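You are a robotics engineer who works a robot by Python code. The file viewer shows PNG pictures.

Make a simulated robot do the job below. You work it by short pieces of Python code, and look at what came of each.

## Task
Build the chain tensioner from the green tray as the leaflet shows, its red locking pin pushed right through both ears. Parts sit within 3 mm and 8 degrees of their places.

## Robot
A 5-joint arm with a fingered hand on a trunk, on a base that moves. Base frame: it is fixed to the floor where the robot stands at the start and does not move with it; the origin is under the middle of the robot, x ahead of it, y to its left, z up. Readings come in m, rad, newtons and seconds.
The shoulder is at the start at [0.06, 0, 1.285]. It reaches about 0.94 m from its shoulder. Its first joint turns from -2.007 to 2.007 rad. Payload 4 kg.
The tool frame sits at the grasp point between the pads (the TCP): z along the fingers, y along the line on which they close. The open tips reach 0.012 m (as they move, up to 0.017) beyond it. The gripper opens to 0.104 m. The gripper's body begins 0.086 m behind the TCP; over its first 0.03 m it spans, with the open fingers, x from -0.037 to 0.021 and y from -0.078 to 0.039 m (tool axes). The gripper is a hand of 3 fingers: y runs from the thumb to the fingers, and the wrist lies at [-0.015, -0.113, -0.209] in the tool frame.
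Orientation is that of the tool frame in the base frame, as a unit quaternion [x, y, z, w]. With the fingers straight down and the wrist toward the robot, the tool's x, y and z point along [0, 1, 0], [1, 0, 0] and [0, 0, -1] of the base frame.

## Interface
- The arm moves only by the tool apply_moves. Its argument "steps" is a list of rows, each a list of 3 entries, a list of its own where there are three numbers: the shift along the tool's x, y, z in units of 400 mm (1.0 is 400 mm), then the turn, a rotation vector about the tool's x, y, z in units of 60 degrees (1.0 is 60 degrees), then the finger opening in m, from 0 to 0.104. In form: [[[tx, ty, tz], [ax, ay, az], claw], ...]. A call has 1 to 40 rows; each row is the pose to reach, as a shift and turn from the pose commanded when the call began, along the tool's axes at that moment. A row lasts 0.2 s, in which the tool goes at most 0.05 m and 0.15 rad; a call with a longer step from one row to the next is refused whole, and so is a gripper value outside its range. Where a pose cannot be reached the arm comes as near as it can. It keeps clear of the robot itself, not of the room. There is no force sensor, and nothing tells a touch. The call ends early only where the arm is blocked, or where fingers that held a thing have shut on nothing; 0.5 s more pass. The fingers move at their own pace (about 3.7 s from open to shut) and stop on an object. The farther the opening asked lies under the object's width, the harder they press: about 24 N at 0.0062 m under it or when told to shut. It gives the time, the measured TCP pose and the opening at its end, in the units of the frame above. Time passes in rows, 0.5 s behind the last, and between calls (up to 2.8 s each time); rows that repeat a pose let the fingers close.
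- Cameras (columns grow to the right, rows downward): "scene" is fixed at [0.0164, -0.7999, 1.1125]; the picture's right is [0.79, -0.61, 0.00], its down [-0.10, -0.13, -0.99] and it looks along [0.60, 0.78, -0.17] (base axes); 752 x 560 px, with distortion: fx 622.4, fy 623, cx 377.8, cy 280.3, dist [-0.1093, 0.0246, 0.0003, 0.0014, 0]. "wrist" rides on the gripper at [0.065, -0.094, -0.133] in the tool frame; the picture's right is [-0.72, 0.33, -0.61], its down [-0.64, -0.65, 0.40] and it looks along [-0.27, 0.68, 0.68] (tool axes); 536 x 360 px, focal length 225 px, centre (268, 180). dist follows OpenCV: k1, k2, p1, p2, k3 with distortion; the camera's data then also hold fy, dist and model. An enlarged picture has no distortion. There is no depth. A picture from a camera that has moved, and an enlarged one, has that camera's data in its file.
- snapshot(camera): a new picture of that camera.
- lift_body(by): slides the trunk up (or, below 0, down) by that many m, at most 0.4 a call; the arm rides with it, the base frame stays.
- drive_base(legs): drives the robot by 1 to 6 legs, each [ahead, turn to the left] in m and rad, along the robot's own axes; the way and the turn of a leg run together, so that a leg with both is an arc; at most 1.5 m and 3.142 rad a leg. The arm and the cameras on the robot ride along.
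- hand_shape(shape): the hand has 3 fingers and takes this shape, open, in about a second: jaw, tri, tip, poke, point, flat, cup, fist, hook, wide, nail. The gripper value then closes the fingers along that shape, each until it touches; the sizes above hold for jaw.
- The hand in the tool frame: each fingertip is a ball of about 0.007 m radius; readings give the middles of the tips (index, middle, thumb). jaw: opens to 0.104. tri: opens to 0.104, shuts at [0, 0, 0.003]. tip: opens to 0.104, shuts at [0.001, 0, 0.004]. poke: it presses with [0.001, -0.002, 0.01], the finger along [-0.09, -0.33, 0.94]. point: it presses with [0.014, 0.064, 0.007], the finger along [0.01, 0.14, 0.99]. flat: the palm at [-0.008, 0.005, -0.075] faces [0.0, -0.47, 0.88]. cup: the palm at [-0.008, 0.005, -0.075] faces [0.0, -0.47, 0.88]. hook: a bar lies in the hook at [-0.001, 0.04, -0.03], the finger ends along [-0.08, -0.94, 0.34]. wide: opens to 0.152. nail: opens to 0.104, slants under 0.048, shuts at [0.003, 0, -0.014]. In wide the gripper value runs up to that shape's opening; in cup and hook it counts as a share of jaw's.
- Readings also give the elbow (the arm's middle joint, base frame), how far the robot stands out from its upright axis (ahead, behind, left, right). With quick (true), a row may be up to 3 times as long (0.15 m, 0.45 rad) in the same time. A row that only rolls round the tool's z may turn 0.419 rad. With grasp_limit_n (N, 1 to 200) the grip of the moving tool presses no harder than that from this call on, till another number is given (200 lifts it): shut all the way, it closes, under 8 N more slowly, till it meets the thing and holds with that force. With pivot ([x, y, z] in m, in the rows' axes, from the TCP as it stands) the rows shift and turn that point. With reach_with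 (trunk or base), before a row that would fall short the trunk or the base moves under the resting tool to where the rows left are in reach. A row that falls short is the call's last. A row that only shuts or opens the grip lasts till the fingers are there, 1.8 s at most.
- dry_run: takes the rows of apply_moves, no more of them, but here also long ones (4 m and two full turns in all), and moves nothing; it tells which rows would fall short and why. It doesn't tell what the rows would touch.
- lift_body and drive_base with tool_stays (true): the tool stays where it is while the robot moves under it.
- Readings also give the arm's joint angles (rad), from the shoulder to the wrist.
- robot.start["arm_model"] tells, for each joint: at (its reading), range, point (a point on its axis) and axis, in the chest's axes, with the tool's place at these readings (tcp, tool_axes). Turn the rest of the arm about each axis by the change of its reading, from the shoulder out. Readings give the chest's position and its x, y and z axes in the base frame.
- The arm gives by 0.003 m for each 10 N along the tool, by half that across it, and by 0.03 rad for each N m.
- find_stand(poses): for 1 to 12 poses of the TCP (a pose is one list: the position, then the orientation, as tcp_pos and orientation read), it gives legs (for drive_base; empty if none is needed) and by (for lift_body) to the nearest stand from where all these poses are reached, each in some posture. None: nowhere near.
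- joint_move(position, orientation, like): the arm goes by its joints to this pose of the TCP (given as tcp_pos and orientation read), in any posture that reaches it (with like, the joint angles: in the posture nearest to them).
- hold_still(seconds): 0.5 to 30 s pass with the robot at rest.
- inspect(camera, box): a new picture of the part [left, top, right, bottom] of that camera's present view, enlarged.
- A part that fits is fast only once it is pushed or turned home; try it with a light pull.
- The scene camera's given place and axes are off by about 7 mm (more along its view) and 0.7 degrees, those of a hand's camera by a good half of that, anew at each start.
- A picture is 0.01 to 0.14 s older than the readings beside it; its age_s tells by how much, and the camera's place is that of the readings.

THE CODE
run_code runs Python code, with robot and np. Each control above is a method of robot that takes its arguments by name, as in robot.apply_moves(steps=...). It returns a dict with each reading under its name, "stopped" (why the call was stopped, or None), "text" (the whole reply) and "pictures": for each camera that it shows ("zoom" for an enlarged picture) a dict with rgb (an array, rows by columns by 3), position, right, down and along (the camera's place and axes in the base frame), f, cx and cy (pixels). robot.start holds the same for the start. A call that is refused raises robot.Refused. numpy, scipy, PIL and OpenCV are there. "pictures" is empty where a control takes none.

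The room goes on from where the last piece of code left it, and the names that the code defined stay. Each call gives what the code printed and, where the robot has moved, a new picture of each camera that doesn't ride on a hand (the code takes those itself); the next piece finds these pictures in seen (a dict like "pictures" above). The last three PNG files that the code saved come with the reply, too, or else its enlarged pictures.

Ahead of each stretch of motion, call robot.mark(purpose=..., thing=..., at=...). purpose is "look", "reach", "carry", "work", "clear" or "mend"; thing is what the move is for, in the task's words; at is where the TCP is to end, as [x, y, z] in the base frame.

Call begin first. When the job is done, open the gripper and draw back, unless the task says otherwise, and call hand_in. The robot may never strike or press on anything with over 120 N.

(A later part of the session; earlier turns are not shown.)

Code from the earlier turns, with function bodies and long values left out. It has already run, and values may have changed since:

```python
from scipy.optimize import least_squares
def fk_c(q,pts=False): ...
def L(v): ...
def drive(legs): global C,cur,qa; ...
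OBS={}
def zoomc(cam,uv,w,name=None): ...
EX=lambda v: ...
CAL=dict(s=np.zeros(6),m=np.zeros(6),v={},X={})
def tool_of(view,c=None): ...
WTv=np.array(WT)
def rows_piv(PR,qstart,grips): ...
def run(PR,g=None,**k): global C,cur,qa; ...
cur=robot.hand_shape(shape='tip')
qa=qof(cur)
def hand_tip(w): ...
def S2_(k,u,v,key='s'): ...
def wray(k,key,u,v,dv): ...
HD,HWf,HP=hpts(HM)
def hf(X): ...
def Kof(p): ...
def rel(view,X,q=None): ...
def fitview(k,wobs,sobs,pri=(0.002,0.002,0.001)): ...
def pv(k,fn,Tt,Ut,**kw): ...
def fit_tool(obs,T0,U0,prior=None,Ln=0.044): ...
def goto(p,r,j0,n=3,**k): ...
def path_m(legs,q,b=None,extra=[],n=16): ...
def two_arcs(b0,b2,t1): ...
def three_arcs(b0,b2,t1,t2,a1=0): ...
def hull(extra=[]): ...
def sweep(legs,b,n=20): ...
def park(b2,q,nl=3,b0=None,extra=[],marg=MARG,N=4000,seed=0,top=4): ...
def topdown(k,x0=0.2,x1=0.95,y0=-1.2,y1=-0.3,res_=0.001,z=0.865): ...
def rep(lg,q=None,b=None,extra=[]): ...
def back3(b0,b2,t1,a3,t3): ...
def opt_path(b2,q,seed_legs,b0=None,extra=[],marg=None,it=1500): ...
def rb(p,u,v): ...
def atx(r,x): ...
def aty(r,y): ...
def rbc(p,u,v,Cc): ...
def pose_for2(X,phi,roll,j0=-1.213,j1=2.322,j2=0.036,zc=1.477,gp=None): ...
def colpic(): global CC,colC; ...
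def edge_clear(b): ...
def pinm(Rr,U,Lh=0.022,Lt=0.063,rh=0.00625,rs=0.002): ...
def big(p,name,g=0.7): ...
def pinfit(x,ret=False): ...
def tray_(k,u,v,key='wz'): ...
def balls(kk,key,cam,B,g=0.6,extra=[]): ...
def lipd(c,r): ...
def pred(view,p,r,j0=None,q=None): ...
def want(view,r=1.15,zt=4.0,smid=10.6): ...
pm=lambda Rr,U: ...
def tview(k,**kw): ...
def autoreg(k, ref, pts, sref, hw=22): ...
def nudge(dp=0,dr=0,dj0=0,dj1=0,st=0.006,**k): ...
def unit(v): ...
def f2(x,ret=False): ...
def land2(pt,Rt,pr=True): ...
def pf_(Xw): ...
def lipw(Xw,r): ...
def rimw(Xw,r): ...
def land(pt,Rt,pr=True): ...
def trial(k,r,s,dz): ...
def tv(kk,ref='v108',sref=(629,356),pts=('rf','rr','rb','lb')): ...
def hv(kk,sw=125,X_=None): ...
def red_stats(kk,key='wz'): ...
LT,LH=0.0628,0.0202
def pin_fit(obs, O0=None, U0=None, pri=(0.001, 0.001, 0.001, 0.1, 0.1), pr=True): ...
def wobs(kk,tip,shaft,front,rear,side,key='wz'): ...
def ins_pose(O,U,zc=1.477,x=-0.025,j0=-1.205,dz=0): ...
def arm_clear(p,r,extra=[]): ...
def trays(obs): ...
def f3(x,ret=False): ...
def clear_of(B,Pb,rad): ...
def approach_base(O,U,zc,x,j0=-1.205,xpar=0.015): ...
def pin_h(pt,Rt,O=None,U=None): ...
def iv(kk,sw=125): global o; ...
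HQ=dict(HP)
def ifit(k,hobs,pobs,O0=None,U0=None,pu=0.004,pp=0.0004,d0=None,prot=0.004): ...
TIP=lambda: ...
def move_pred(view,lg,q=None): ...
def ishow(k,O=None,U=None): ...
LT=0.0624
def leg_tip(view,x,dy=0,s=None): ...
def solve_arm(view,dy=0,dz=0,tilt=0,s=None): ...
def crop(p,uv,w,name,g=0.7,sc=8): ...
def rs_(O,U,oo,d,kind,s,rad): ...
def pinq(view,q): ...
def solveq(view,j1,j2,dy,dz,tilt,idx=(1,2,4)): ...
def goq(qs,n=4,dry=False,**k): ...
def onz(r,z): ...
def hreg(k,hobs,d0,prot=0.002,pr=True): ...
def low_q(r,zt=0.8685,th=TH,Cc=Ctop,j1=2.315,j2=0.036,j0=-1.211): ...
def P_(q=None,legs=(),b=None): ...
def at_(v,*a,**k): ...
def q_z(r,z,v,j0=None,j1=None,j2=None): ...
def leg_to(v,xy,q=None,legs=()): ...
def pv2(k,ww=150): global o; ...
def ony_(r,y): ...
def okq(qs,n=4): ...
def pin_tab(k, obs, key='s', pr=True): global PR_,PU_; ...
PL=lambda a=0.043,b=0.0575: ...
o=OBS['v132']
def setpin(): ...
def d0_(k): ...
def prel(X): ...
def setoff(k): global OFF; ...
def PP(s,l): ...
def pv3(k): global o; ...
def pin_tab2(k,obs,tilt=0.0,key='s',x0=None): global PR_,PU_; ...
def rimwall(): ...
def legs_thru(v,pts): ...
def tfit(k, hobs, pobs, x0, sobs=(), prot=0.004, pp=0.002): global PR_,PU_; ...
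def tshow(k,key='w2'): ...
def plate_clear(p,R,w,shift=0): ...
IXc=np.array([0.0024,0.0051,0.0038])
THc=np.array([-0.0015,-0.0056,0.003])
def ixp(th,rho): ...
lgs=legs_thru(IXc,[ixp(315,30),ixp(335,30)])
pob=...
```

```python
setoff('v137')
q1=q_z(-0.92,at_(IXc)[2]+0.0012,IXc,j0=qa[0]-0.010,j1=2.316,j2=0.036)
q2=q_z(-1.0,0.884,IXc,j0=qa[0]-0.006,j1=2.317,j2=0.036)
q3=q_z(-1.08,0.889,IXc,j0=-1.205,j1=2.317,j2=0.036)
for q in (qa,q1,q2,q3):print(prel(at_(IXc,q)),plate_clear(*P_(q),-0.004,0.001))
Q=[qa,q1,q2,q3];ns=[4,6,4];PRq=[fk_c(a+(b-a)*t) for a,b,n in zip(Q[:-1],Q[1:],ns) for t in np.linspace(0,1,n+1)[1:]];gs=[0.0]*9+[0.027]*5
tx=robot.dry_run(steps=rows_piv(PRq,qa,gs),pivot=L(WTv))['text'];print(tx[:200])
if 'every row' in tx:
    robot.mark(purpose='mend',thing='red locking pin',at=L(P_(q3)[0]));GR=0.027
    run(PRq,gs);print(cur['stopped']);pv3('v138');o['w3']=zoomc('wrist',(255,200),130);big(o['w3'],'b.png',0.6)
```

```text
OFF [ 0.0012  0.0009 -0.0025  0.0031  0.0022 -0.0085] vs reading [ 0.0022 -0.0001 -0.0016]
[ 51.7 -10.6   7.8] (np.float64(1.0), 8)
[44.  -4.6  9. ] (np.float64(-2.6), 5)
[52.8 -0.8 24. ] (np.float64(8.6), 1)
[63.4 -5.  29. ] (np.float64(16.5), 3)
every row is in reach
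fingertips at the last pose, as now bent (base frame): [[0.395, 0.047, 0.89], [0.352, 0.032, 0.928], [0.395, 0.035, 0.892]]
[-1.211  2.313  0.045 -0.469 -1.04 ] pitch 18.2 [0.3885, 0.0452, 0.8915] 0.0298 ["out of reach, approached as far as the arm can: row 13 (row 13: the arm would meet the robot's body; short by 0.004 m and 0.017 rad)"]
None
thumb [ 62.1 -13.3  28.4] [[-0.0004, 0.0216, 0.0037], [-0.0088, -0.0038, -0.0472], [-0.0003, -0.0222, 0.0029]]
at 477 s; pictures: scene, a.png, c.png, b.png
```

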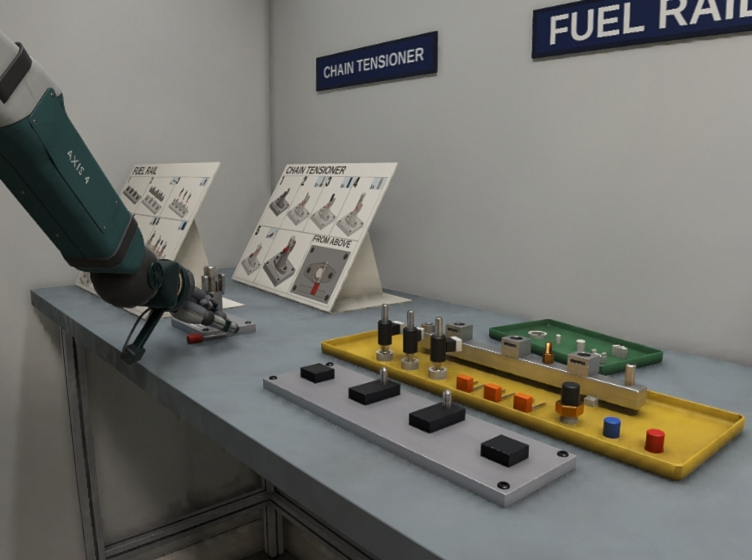

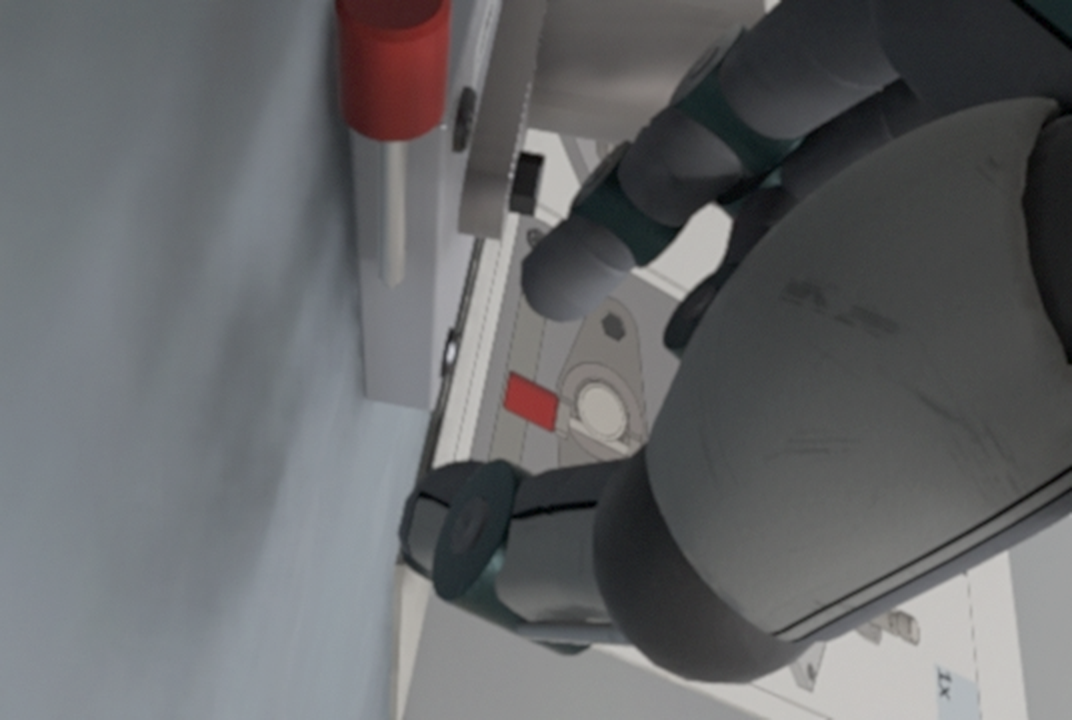

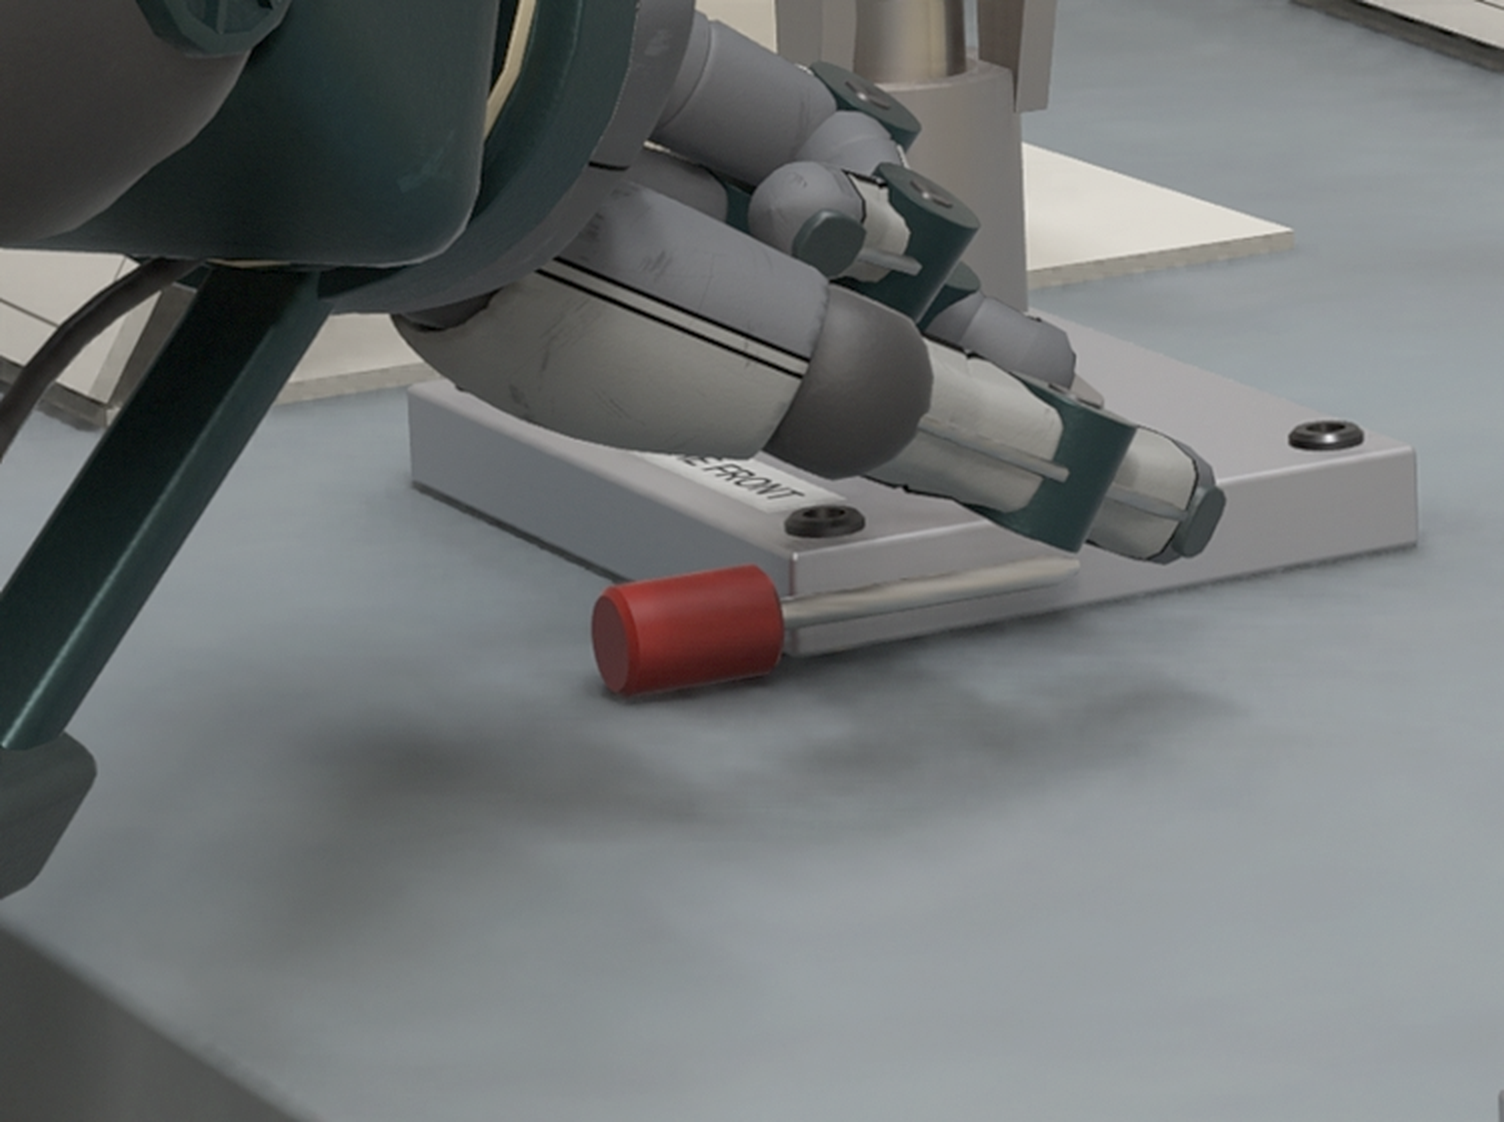

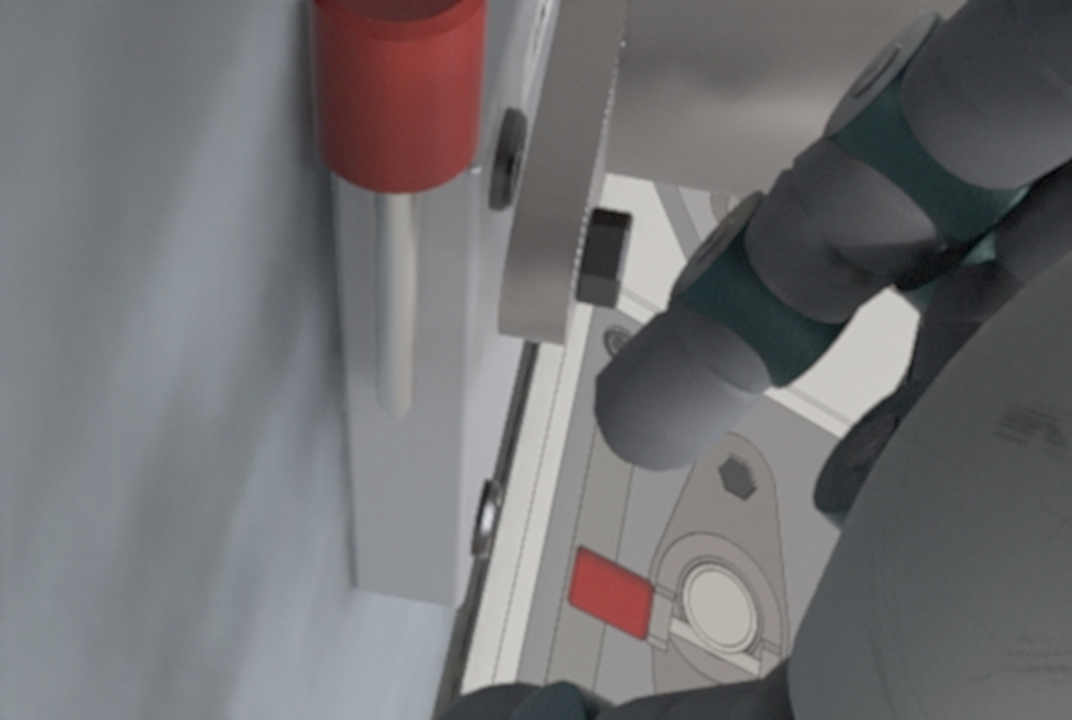

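```python
pob=[('s',611,644,'c',0,0),('s',784,625,'r',LH-0.001,0.0069),('s',630,583,'s',0,0.0069),('s',745,566,'s',0,0.0069),('s',640,696,'s',0,0.0069),('s',760,675,'s',0,0.0069),('s',1078,569,'c',LT,0),
('w3',398,193,'r',LH-0.001,0.0069),('w3',316,100,'s',0,0.0069),('w3',482,100,'s',0,0.0069),('w3',375,220,'s',0,0.002),('w3',419,220,'s',0,0.002),('w3',396,412,'c',LT,0),('w3',400,21,'r',0,0.006)]
tfit('v138',[('FR','w3',511,160),('FRt','w3',477,169),('RR','w3',488,519),('RRb','w3',356,588),('RRt','w3',455,605)],pob,[0.338,0.059,np.radians(3)],sobs=[(cur['fingertips'][2],1160,497),(cur['fingertips'][0],1027,362)])
tshow('v138','w3');setoff('v138')
PC=np.array([0.0003,-0.001,0.0035]);THo=np.array([0,-0.0135,0.003]);IXo=np.array([0.0006,0.0115,0.004])
for r in [-1.05,-1.1,-1.15,-1.2]:
    q=q_z(r,0.8675,PC,j0=-1.218,j1=2.318,j2=0.036);lg=leg_to(PC,PP(8,0),q);print(r,lg,prel(at_(THo,q,[lg])),prel(at_(IXo,q,[lg])),plate_clear(*P_(q,[lg]),0.029))
```

```text
rear [0.3366 0.061  0.8669] hf [-0.069  -0.0597  0.8669] az 1.4 (housing 357.6) dd [ 0.0005 -0.0006  0.0002 -0.0012 -0.0004  0.0043] res [ 0.1 -0.   0.3 -0.2  0.2  0.1  0.1 -0.1  0.3  0.3 -0.5 -0.2 -0.3  0.5 -0.4  0.   0.   0.1  0.3  0.2 -0.   0.   0.  -0.4  0.2  0.2 -0.1 -0.3  0.1 -0.1 -0.
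 -0.  -0.  -0.   0.1  0.3 -0.2 -0.1  0.5 -0.1  0.4]
corner in pin frame [24.9  2.   0. ]
OFF [ 0.0017  0.0003 -0.0022  0.0018  0.0019 -0.0041] vs reading [ 0.0023 -0.0014 -0.0014]
-1.05 [-0.0361  0.0113] [  7.  -12.4   6.5] [ 9.  12.4  8.5] (np.float64(7.7), 0)
-1.1 [-0.0359  0.0137] [  7.3 -12.5   7. ] [ 8.7 12.5  8. ] (np.float64(8.2), 0)
-1.15 [-0.0358  0.016 ] [  7.6 -12.5   7.4] [ 8.4 12.5  7.6] (np.float64(8.8), 0)
-1.2 [-0.0356  0.0182] [  7.9 -12.5   7.9] [ 8.1 12.5  7.1] (np.float64(9.3), 0)
at 477 s; pictures: c.png, b.png
```

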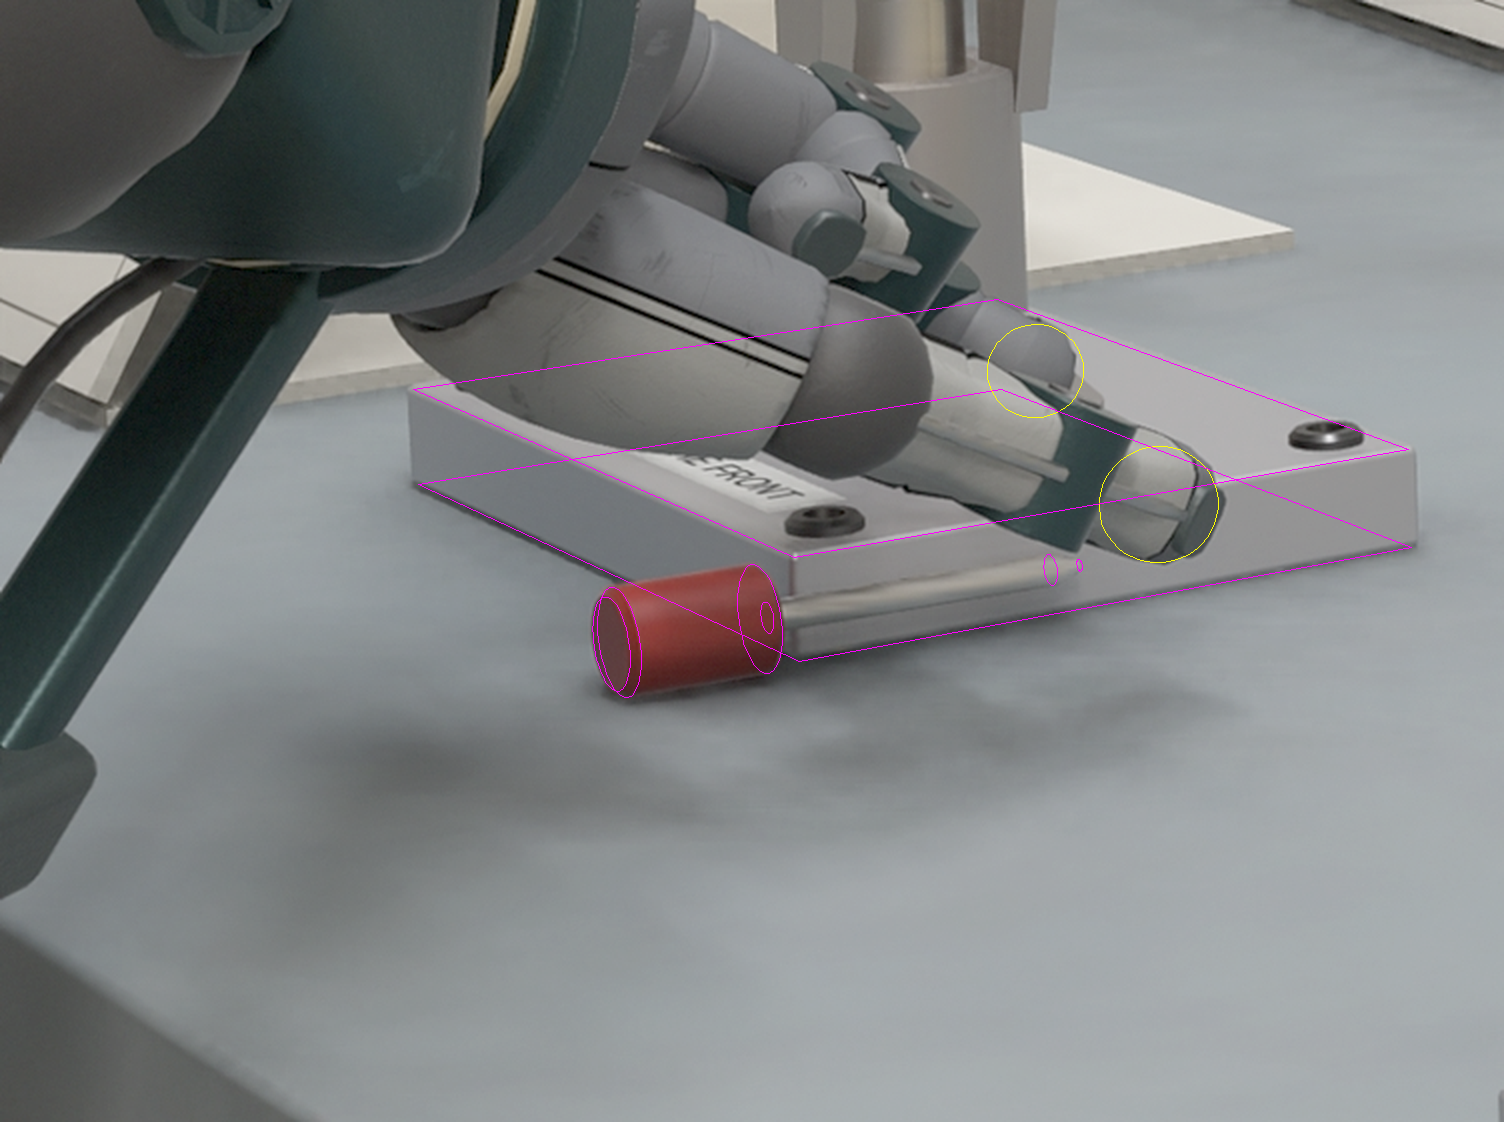

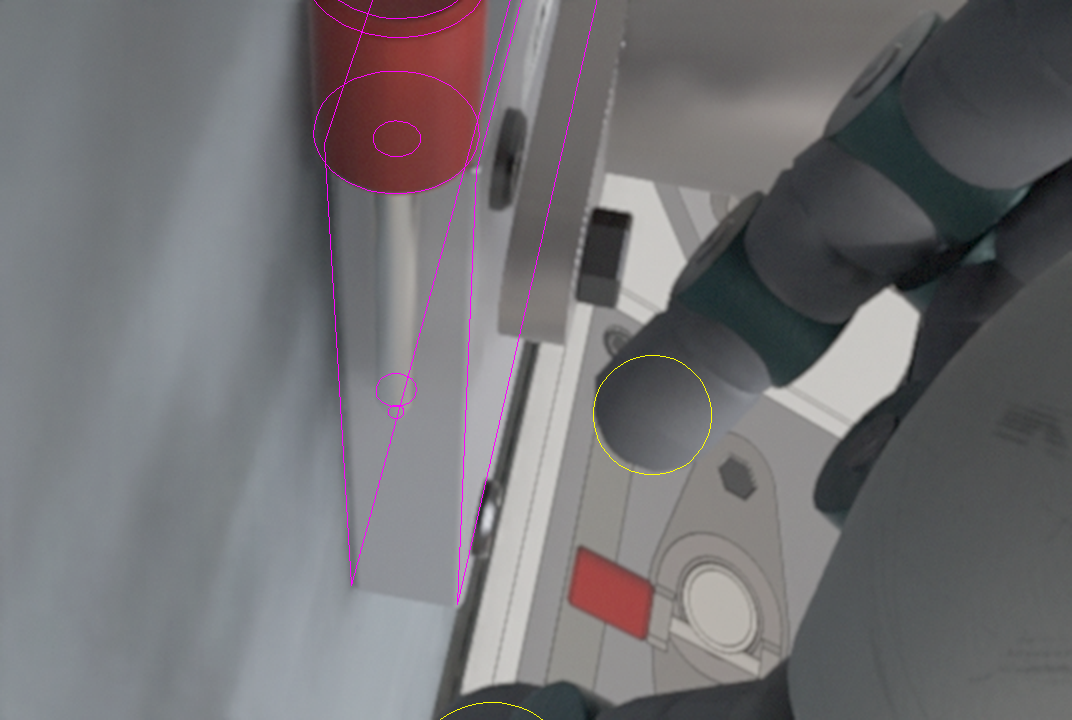

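```python
qg=q_z(-1.15,0.8675,PC,j0=-1.214,j1=2.318,j2=0.036);lg=leg_to(PC,PP(8.5,-1),qg);print(lg)
robot.mark(purpose='reach',thing='red locking pin',at=L(P_(qg,[lg])[0]))
drive([lg])
def goz(r,z,v,j0=None,n=6,j1s=(2.3185,2.320,2.317,2.322,2.315,2.324),**k):
    for j1 in j1s:
        q=q_z(r,z,v,j0=j0,j1=j1,j2=0.036)
        if okq([q],n):return goq([q],n,**k)
    print('no way');return False
goz(-1.15,0.870,PC,-1.214,n=8);pv3('v139');o['w3']=zoomc('wrist',(255,228),110);big(o['w3'],'b.png',0.6);print(prel(at_(PC)))
```

```text
[-0.0366  0.0173]
drive [-0.2339, -0.3839, -0.441] [-1.213  2.307  0.059 -0.478 -1.04 ] [0.3473, 0.0707, 0.8909] [] dt 1.2
every row is in reach
[-1.213  2.311  0.047 -0.44  -1.075] pitch 19.9 [0.3454, 0.0684, 0.8866] 0.0298 ["stopped in row 5: the arm was blocked (arm near the robot's body); the commanded pose is now the measured one"]
dq err [ 0.001  -0.0075  0.011  -0.0707  0.075 ] stopped in row 5: the arm was blocked (arm near the robot's body); the commanded pose is now the measured one
thumb [16.7  4.1 23.9] [[-0.0004, 0.0216, 0.0037], [-0.0088, -0.0038, -0.0472], [-0.0003, -0.0222, 0.0029]]
[16.4  8.9 22.9]
at 480 s; pictures: scene, a.png, c.png, b.png
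```

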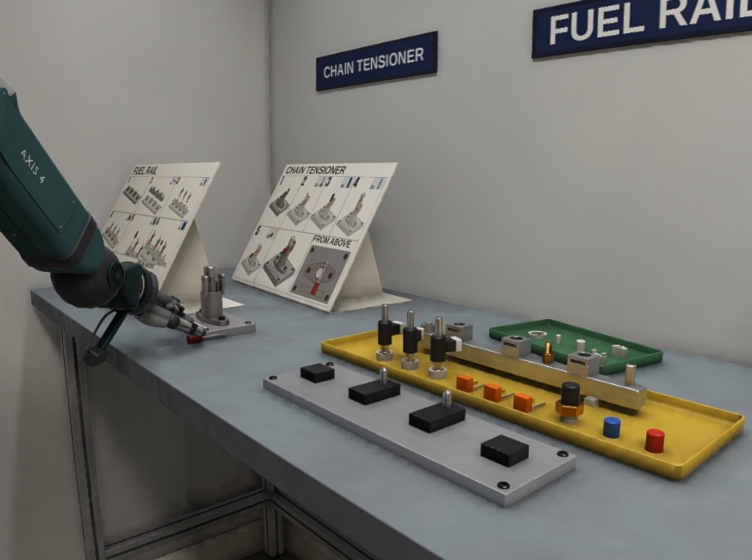

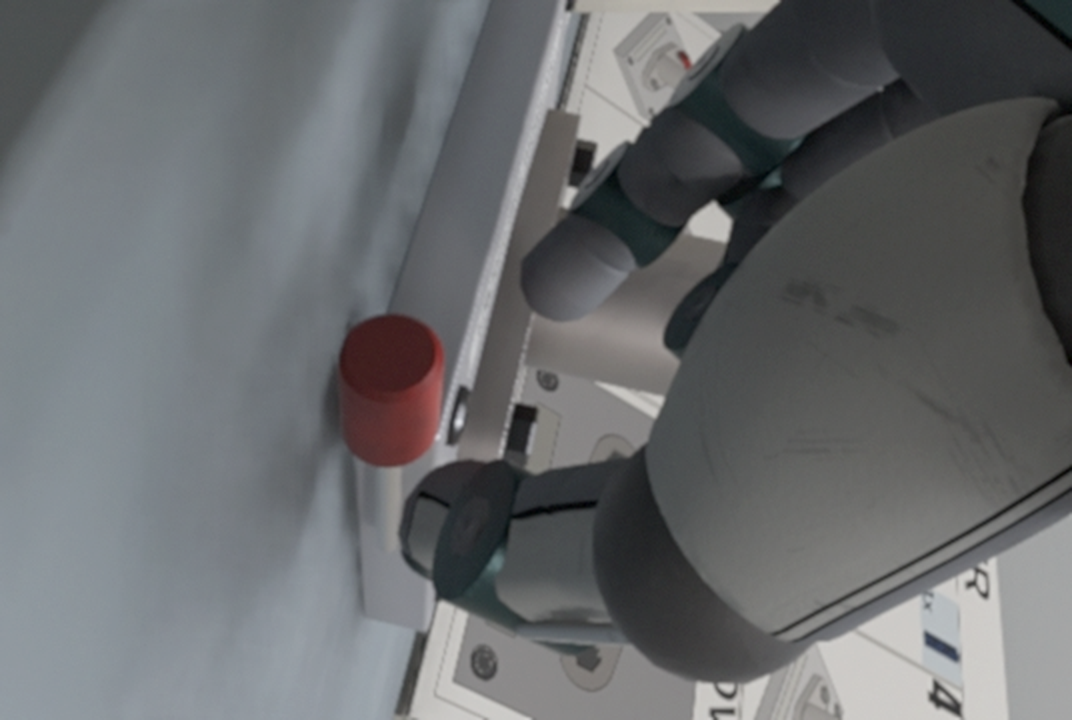

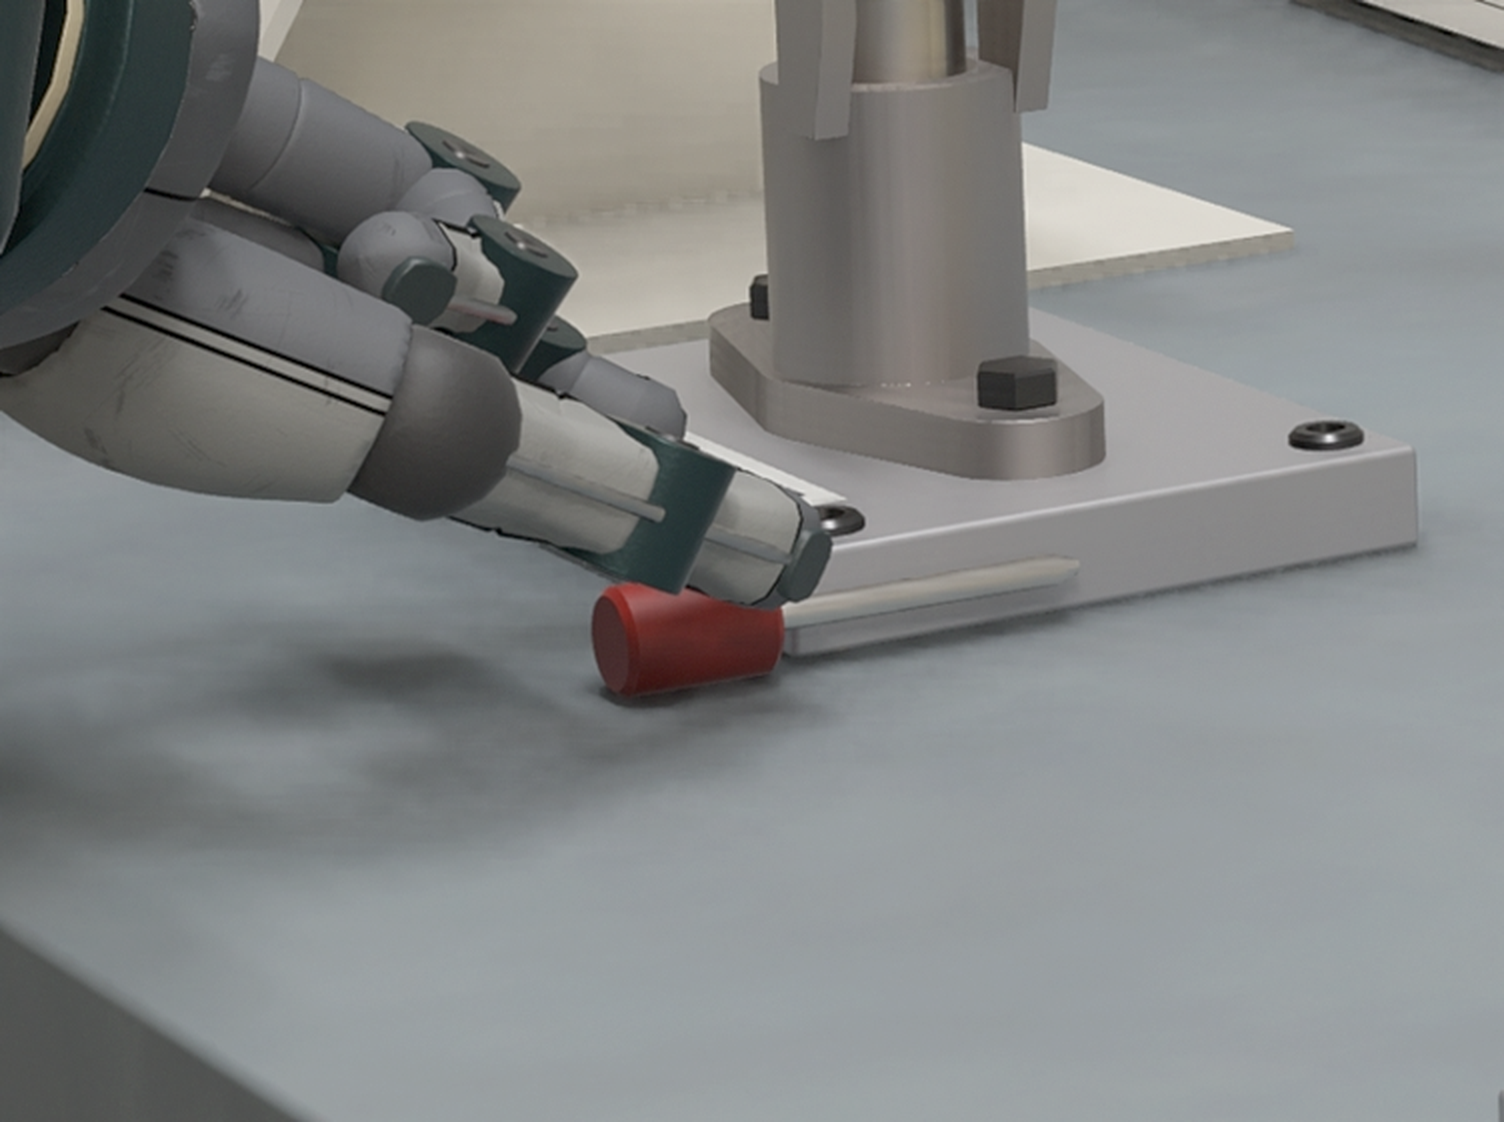

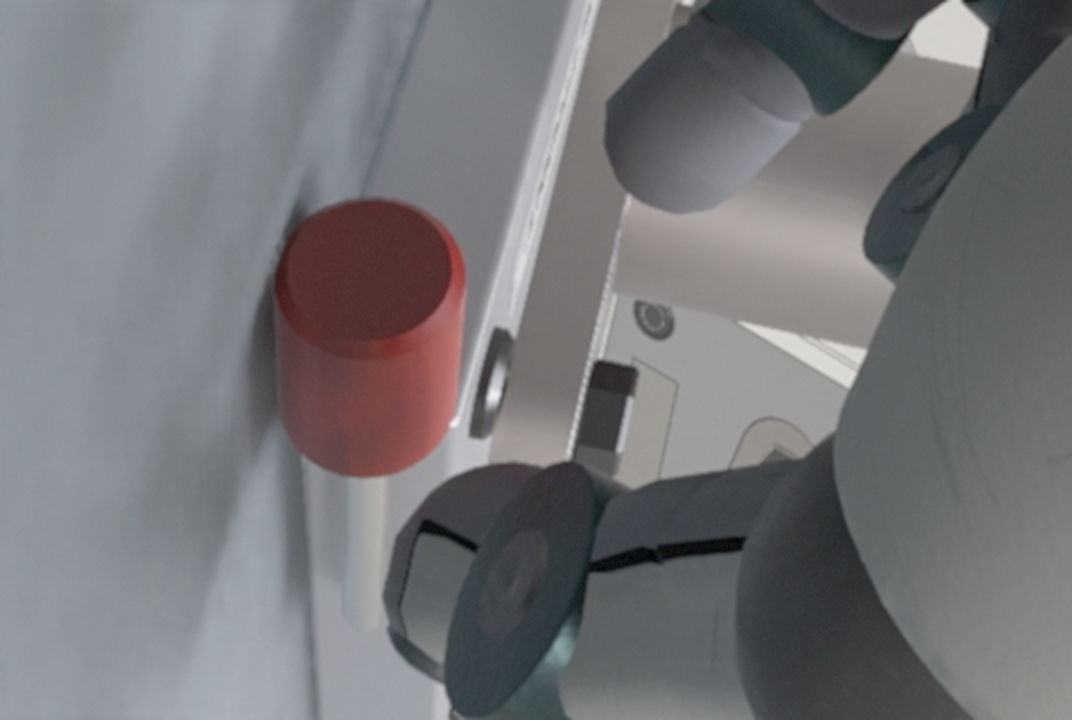

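```python
setpin()
def hfit(k,hobs,sobs=(),prot=0.003,pp=0.002):
    tool_of(k);d0=d0_(k);p0,R0=OBS[k]['nom']
    def f(d):
        r=[]
        for n,key,u,v in hobs:oo,dd=wray(k,key,u,v,d);r+=list(np.cross(HQ[n]-oo,unit(dd)))
        for Pt,u,v in sobs:oo,dd=S2_(k,u,v);r+=list(0.4*np.cross(p0+d[:3]+EX(d[3:])@R0@np.array(Pt)-oo,unit(dd)))
        return np.r_[np.array(r)/0.0003,(d-d0)[:3]/pp,(d-d0)[3:]/prot]
    s=least_squares(f,d0,x_scale=1e-3);CAL['v'][k]=s.x;print('dd',(s.x-d0).round(4),'res',(s.fun[:-6]*0.3).round(1));setoff(k)
ft=cur['fingertips']
hfit('v139',[('rear','w3',370,271),('FR','w3',496,384),('FRt','w3',453,425),('RRb','w2',366,615),('tip','w3',361,622)],[(ft[2],765,543),(ft[0],636,423)])
qg=q_z(-1.15,0.8675,PC,j0=qa[0],j1=2.3195,j2=0.036);print(prel(at_(PC)),prel(at_(PC,qg)))
def goz2(r,z,v,j0=None,n=4,j1s=(2.3195,2.321,2.318,2.3225,2.3165,2.324),**k):
    for j1 in j1s:
        qm=q_z(qa[4],at_(v)[2],v,j1=j1,j2=0.036);q=q_z(r,z,v,j0=j0,j1=j1,j2=0.036);qs=[qm,(qm+q)/2,q]
        if okq(qs,n):return goq(qs,n,**k)
    print('no way');return False
e=prel(at_(PC,qg))[:2]-[8.5,-1];J=(prel(at_(PC,qg+[0.01,0,0,0,0]))-prel(at_(PC,qg)))[:2]/0.01;dj=-(e*[3,1])@J/((J*[3,1])@J);print(e,J,dj)
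goz2(-1.15,0.869,PC,qa[0]+dj,n=3);pv3('v140');o['w3']=zoomc('wrist',(255,228),110);big(o['w3'],'b.png',0.6);print(prel(at_(PC)))
```

```text
dd [-0.0016 -0.0038 -0.0006 -0.0005  0.0049 -0.0025] res [ 0.1 -0.2 -0.4  0.1 -0.1  0.5 -0.1  0.3 -0.   0.3 -0.6  0.2 -0.2  0.3 -0.1  0.4 -0.2 -0.1  0.5 -0.1  0.3]
OFF [ 0.0001 -0.0035 -0.0028  0.0013  0.0067 -0.0067] vs reading [ 0.003  -0.0012 -0.002 ]
[14.6  5.1 22.2] [ 9.2 -3.   7.5]
[ 0.7 -2. ] [ 450. -540.] -0.0022522522522522505
every row is in reach
[-1.215  2.325  0.024 -0.365 -1.15 ] pitch 23.7 [0.3417, 0.0621, 0.8721] 0.0298 []
dq err [ 0.0003  0.0055 -0.012   0.0059  0.    ] None
thumb [ 9.5 -6.  11.2] [[-0.0004, 0.0216, 0.0037], [-0.0088, -0.0038, -0.0472], [-0.0003, -0.0222, 0.0029]]
[ 9.  -1.3  9.7]
at 482 s; pictures: scene, a.png, c.png, b.png
```

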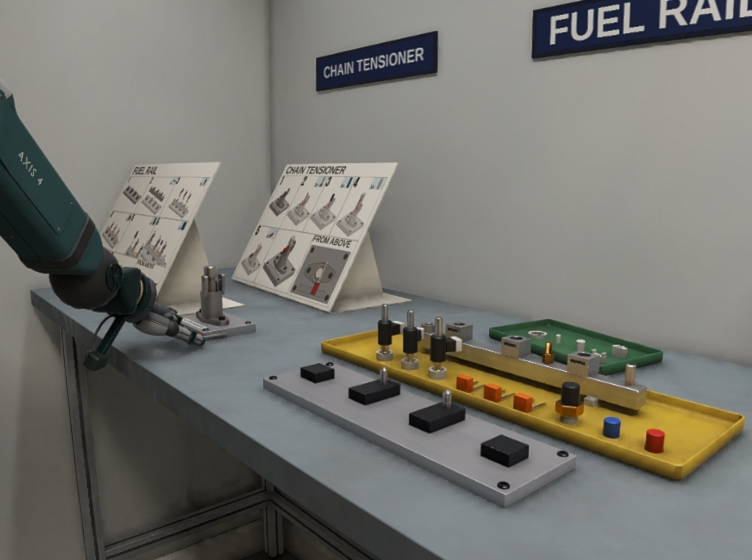

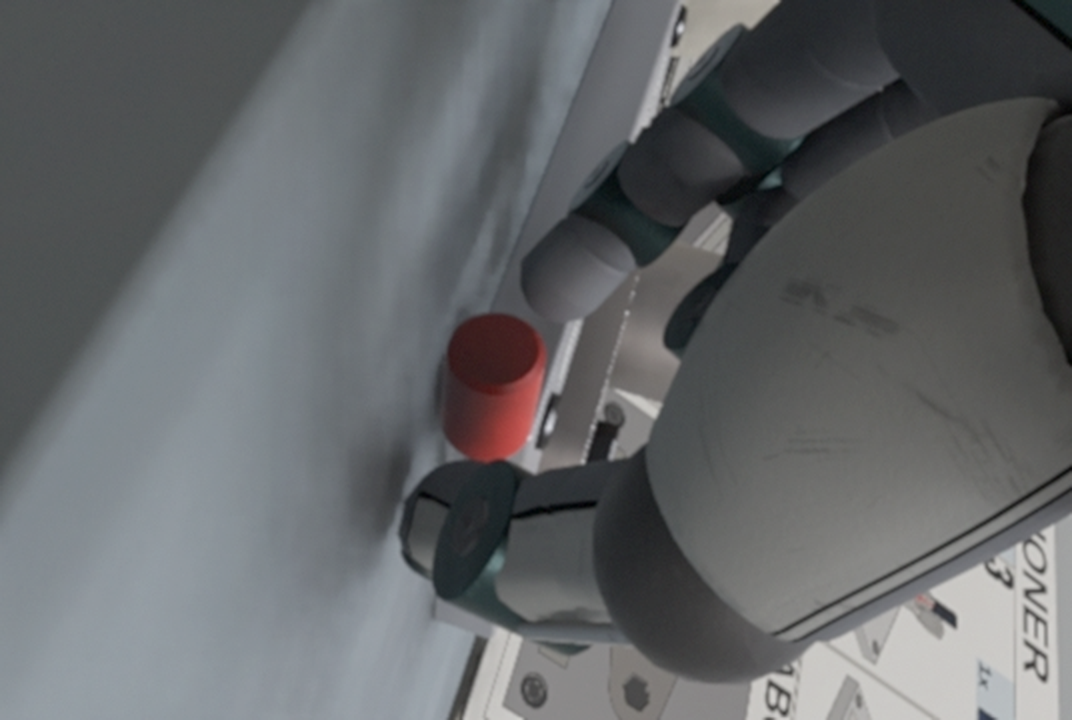

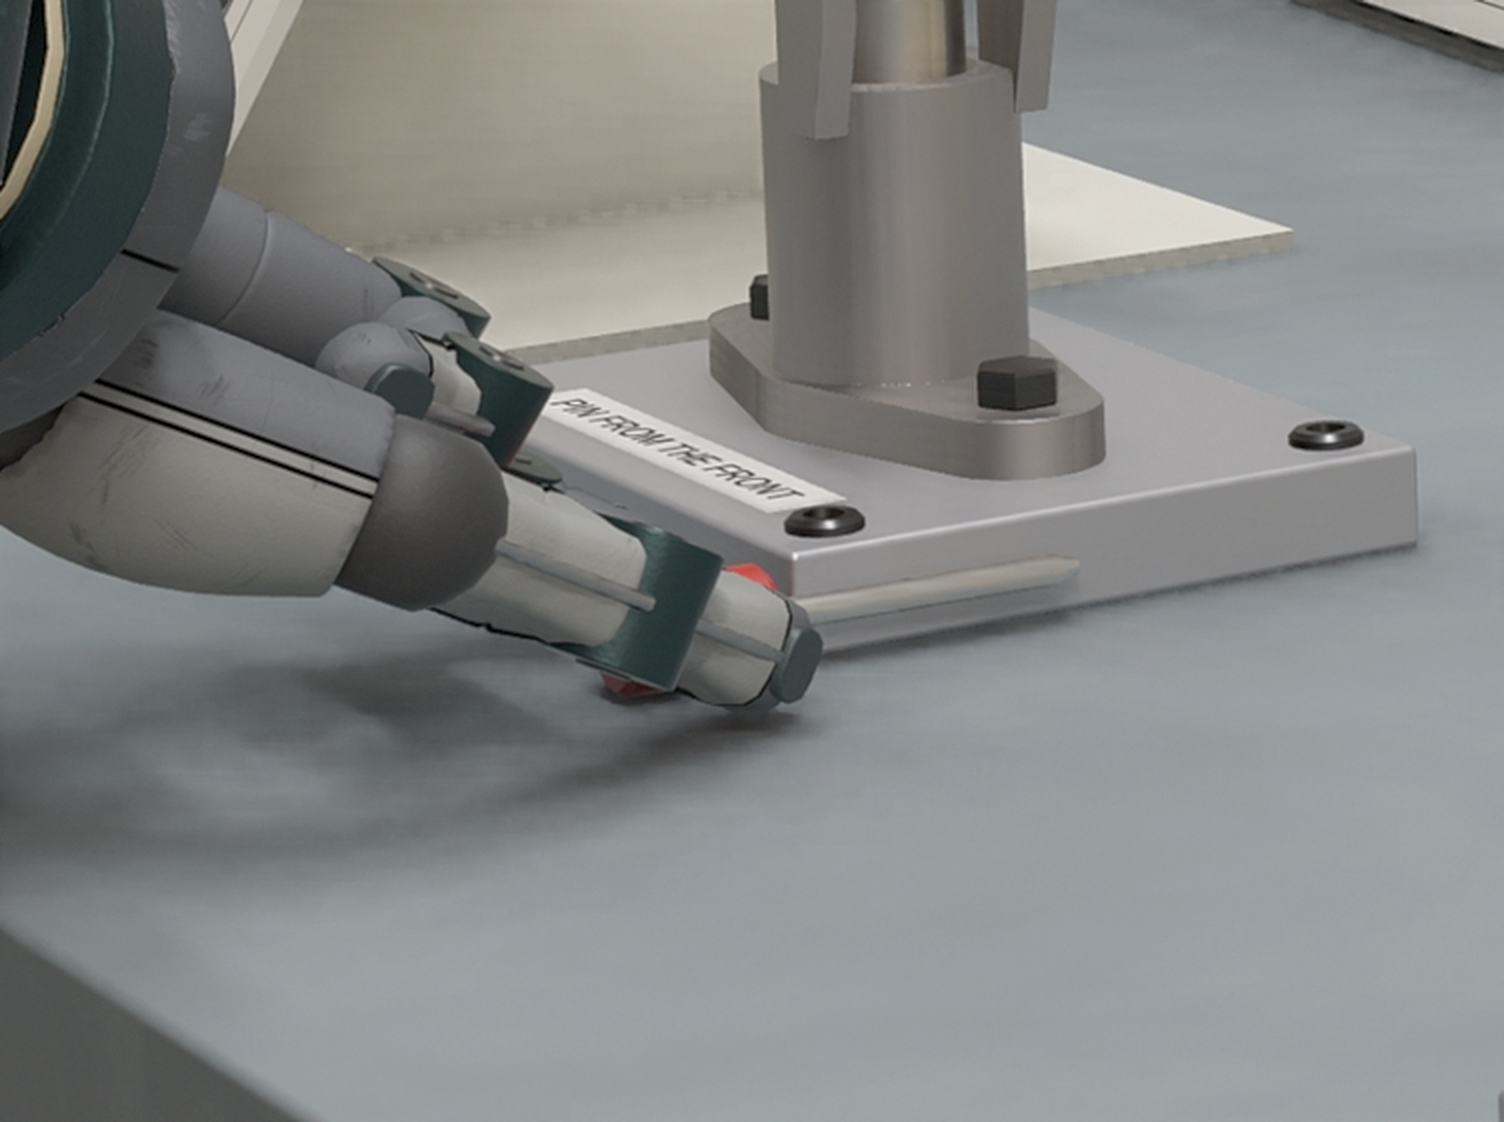

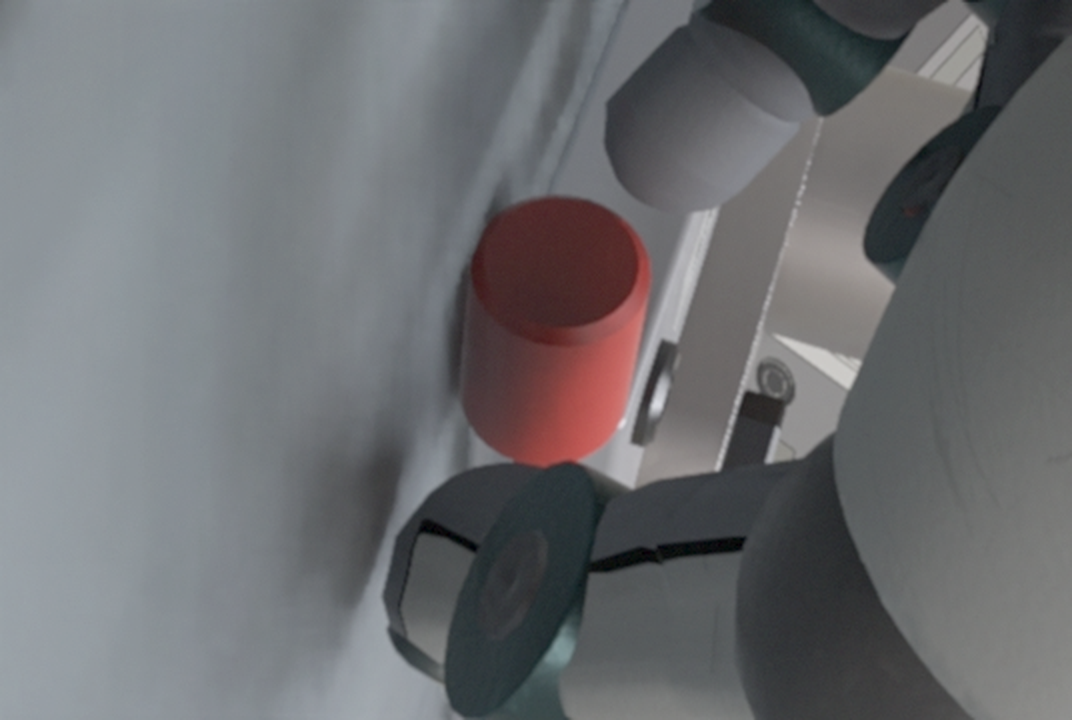

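```python
ft=np.array(cur['fingertips'])
hfit('v140',[('rear','w3',561,262),('FR','w3',660,394),('FRt','w3',620,424),('RRb','w2',435,619),('FL','w2',681,25)],[(ft[2],757,647)])
print(prel(at_(PC)),'thumb',prel(at_(ft[2])),'index',prel(at_(ft[0])))
tshow('v140','w3')
```

```text
dd [ 0.0003 -0.0006 -0.0003 -0.0015  0.0031  0.0004] res [ 0.  -0.1 -0.4  0.1 -0.1  0.5 -0.2  0.4  0.1  0.1 -0.3 -0.1  0.1 -0.1 -0.1  0.4 -0.2 -0.1]
OFF [ 0.0004 -0.0041 -0.0032 -0.0002  0.0098 -0.0062] vs reading [ 0.0015 -0.0019 -0.0005]
[ 9.3 -1.9  9.4] thumb [  9.  -23.1   9. ] index [10.1 20.6 11.1]
at 482 s; pictures: c.png, b.png
```

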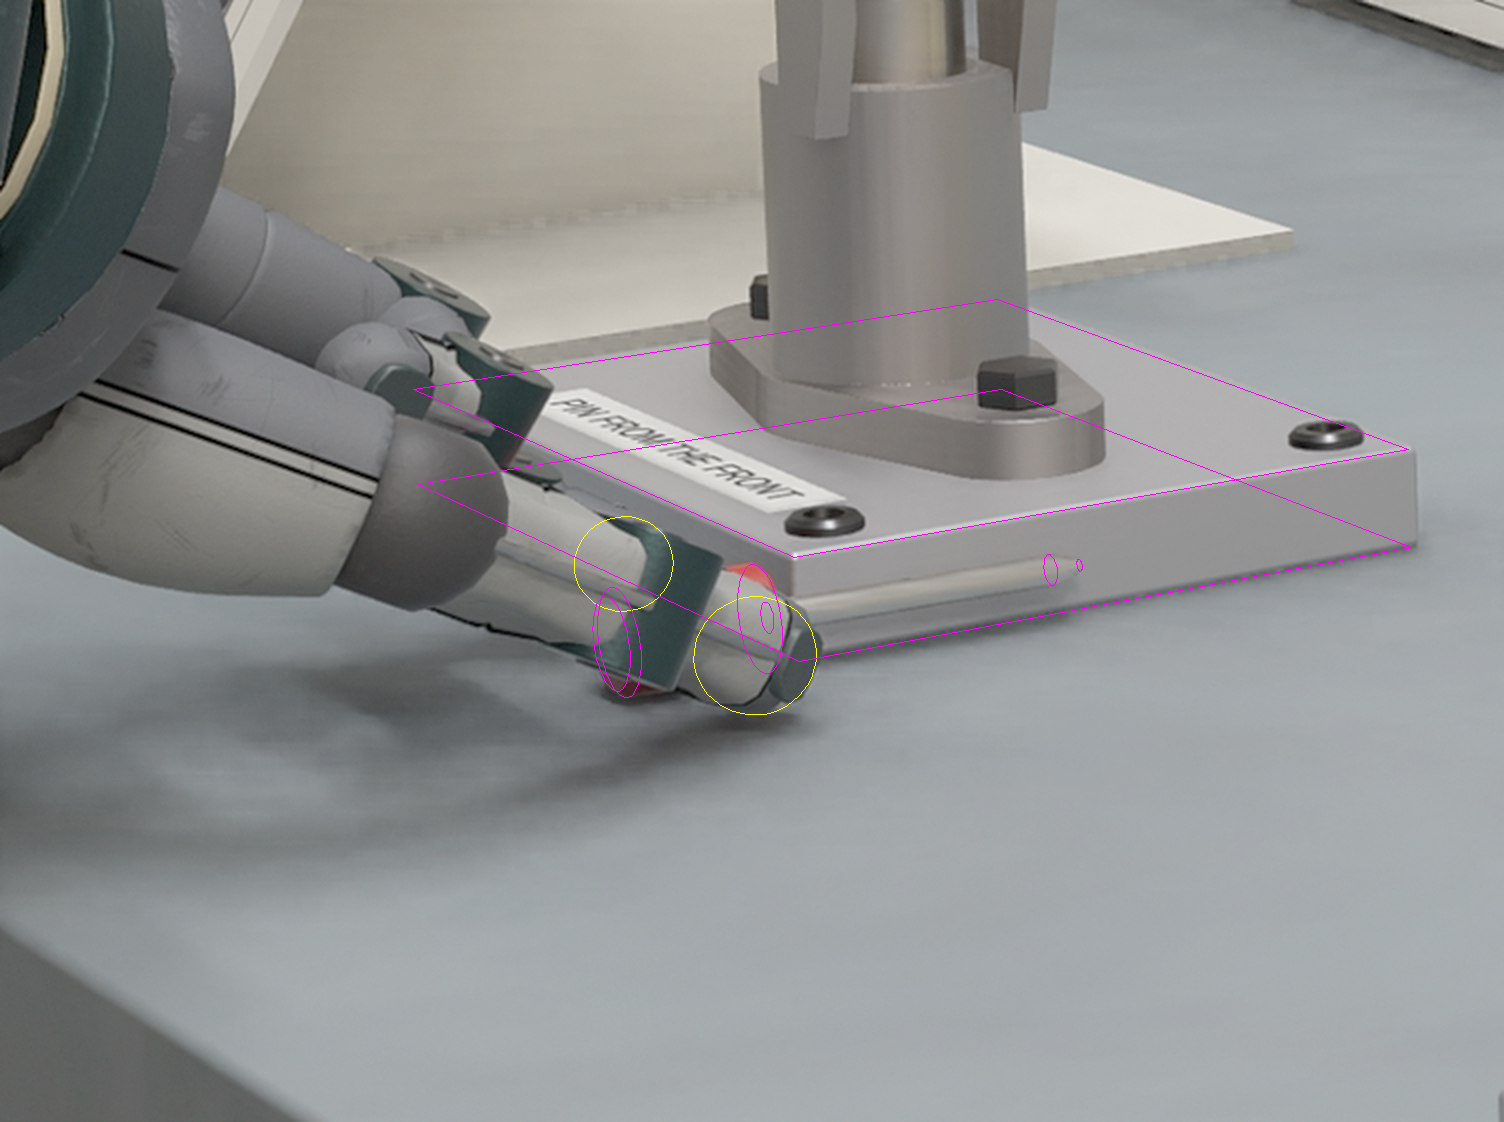

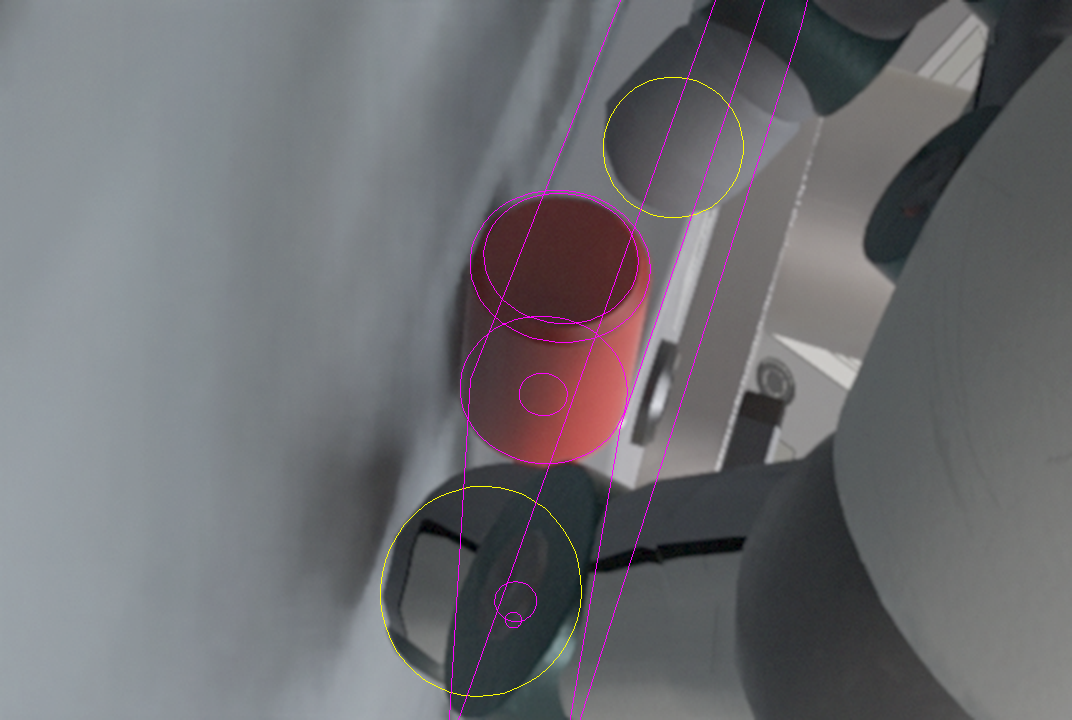

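```python
q=q_z(-1.2,0.8667,PC,j0=qa[0]-0.0008,j1=2.3185,j2=0.036);print(prel(at_(PC,q)),prel(at_(THo,q)),prel(at_(IXo,q)))
GR=0.019;goq([q],n=4);pv3('v141');o['w3']=zoomc('wrist',(255,228),110);big(o['w3'],'b.png',0.6);print(prel(at_(PC)))
```

```text
[ 9.  -3.4  6.7] [  8.9 -15.9   7.1] [9.1 9.1 6.3]
every row is in reach
[-1.216  2.316  0.042 -0.356 -1.196] pitch 24.7 [0.3406, 0.0623, 0.8716] 0.0217 []
dq err [-0.0002 -0.0025  0.006  -0.0047  0.004 ] None
thumb [ 9.4 -7.9  8.1] [[0.0, 0.0181, 0.0043], [-0.0088, -0.0038, -0.0472], [-0.0007, -0.0169, 0.0018]]
[ 8.8 -3.3  6.4]
at 483 s; pictures: scene, a.png, c.png, b.png
```

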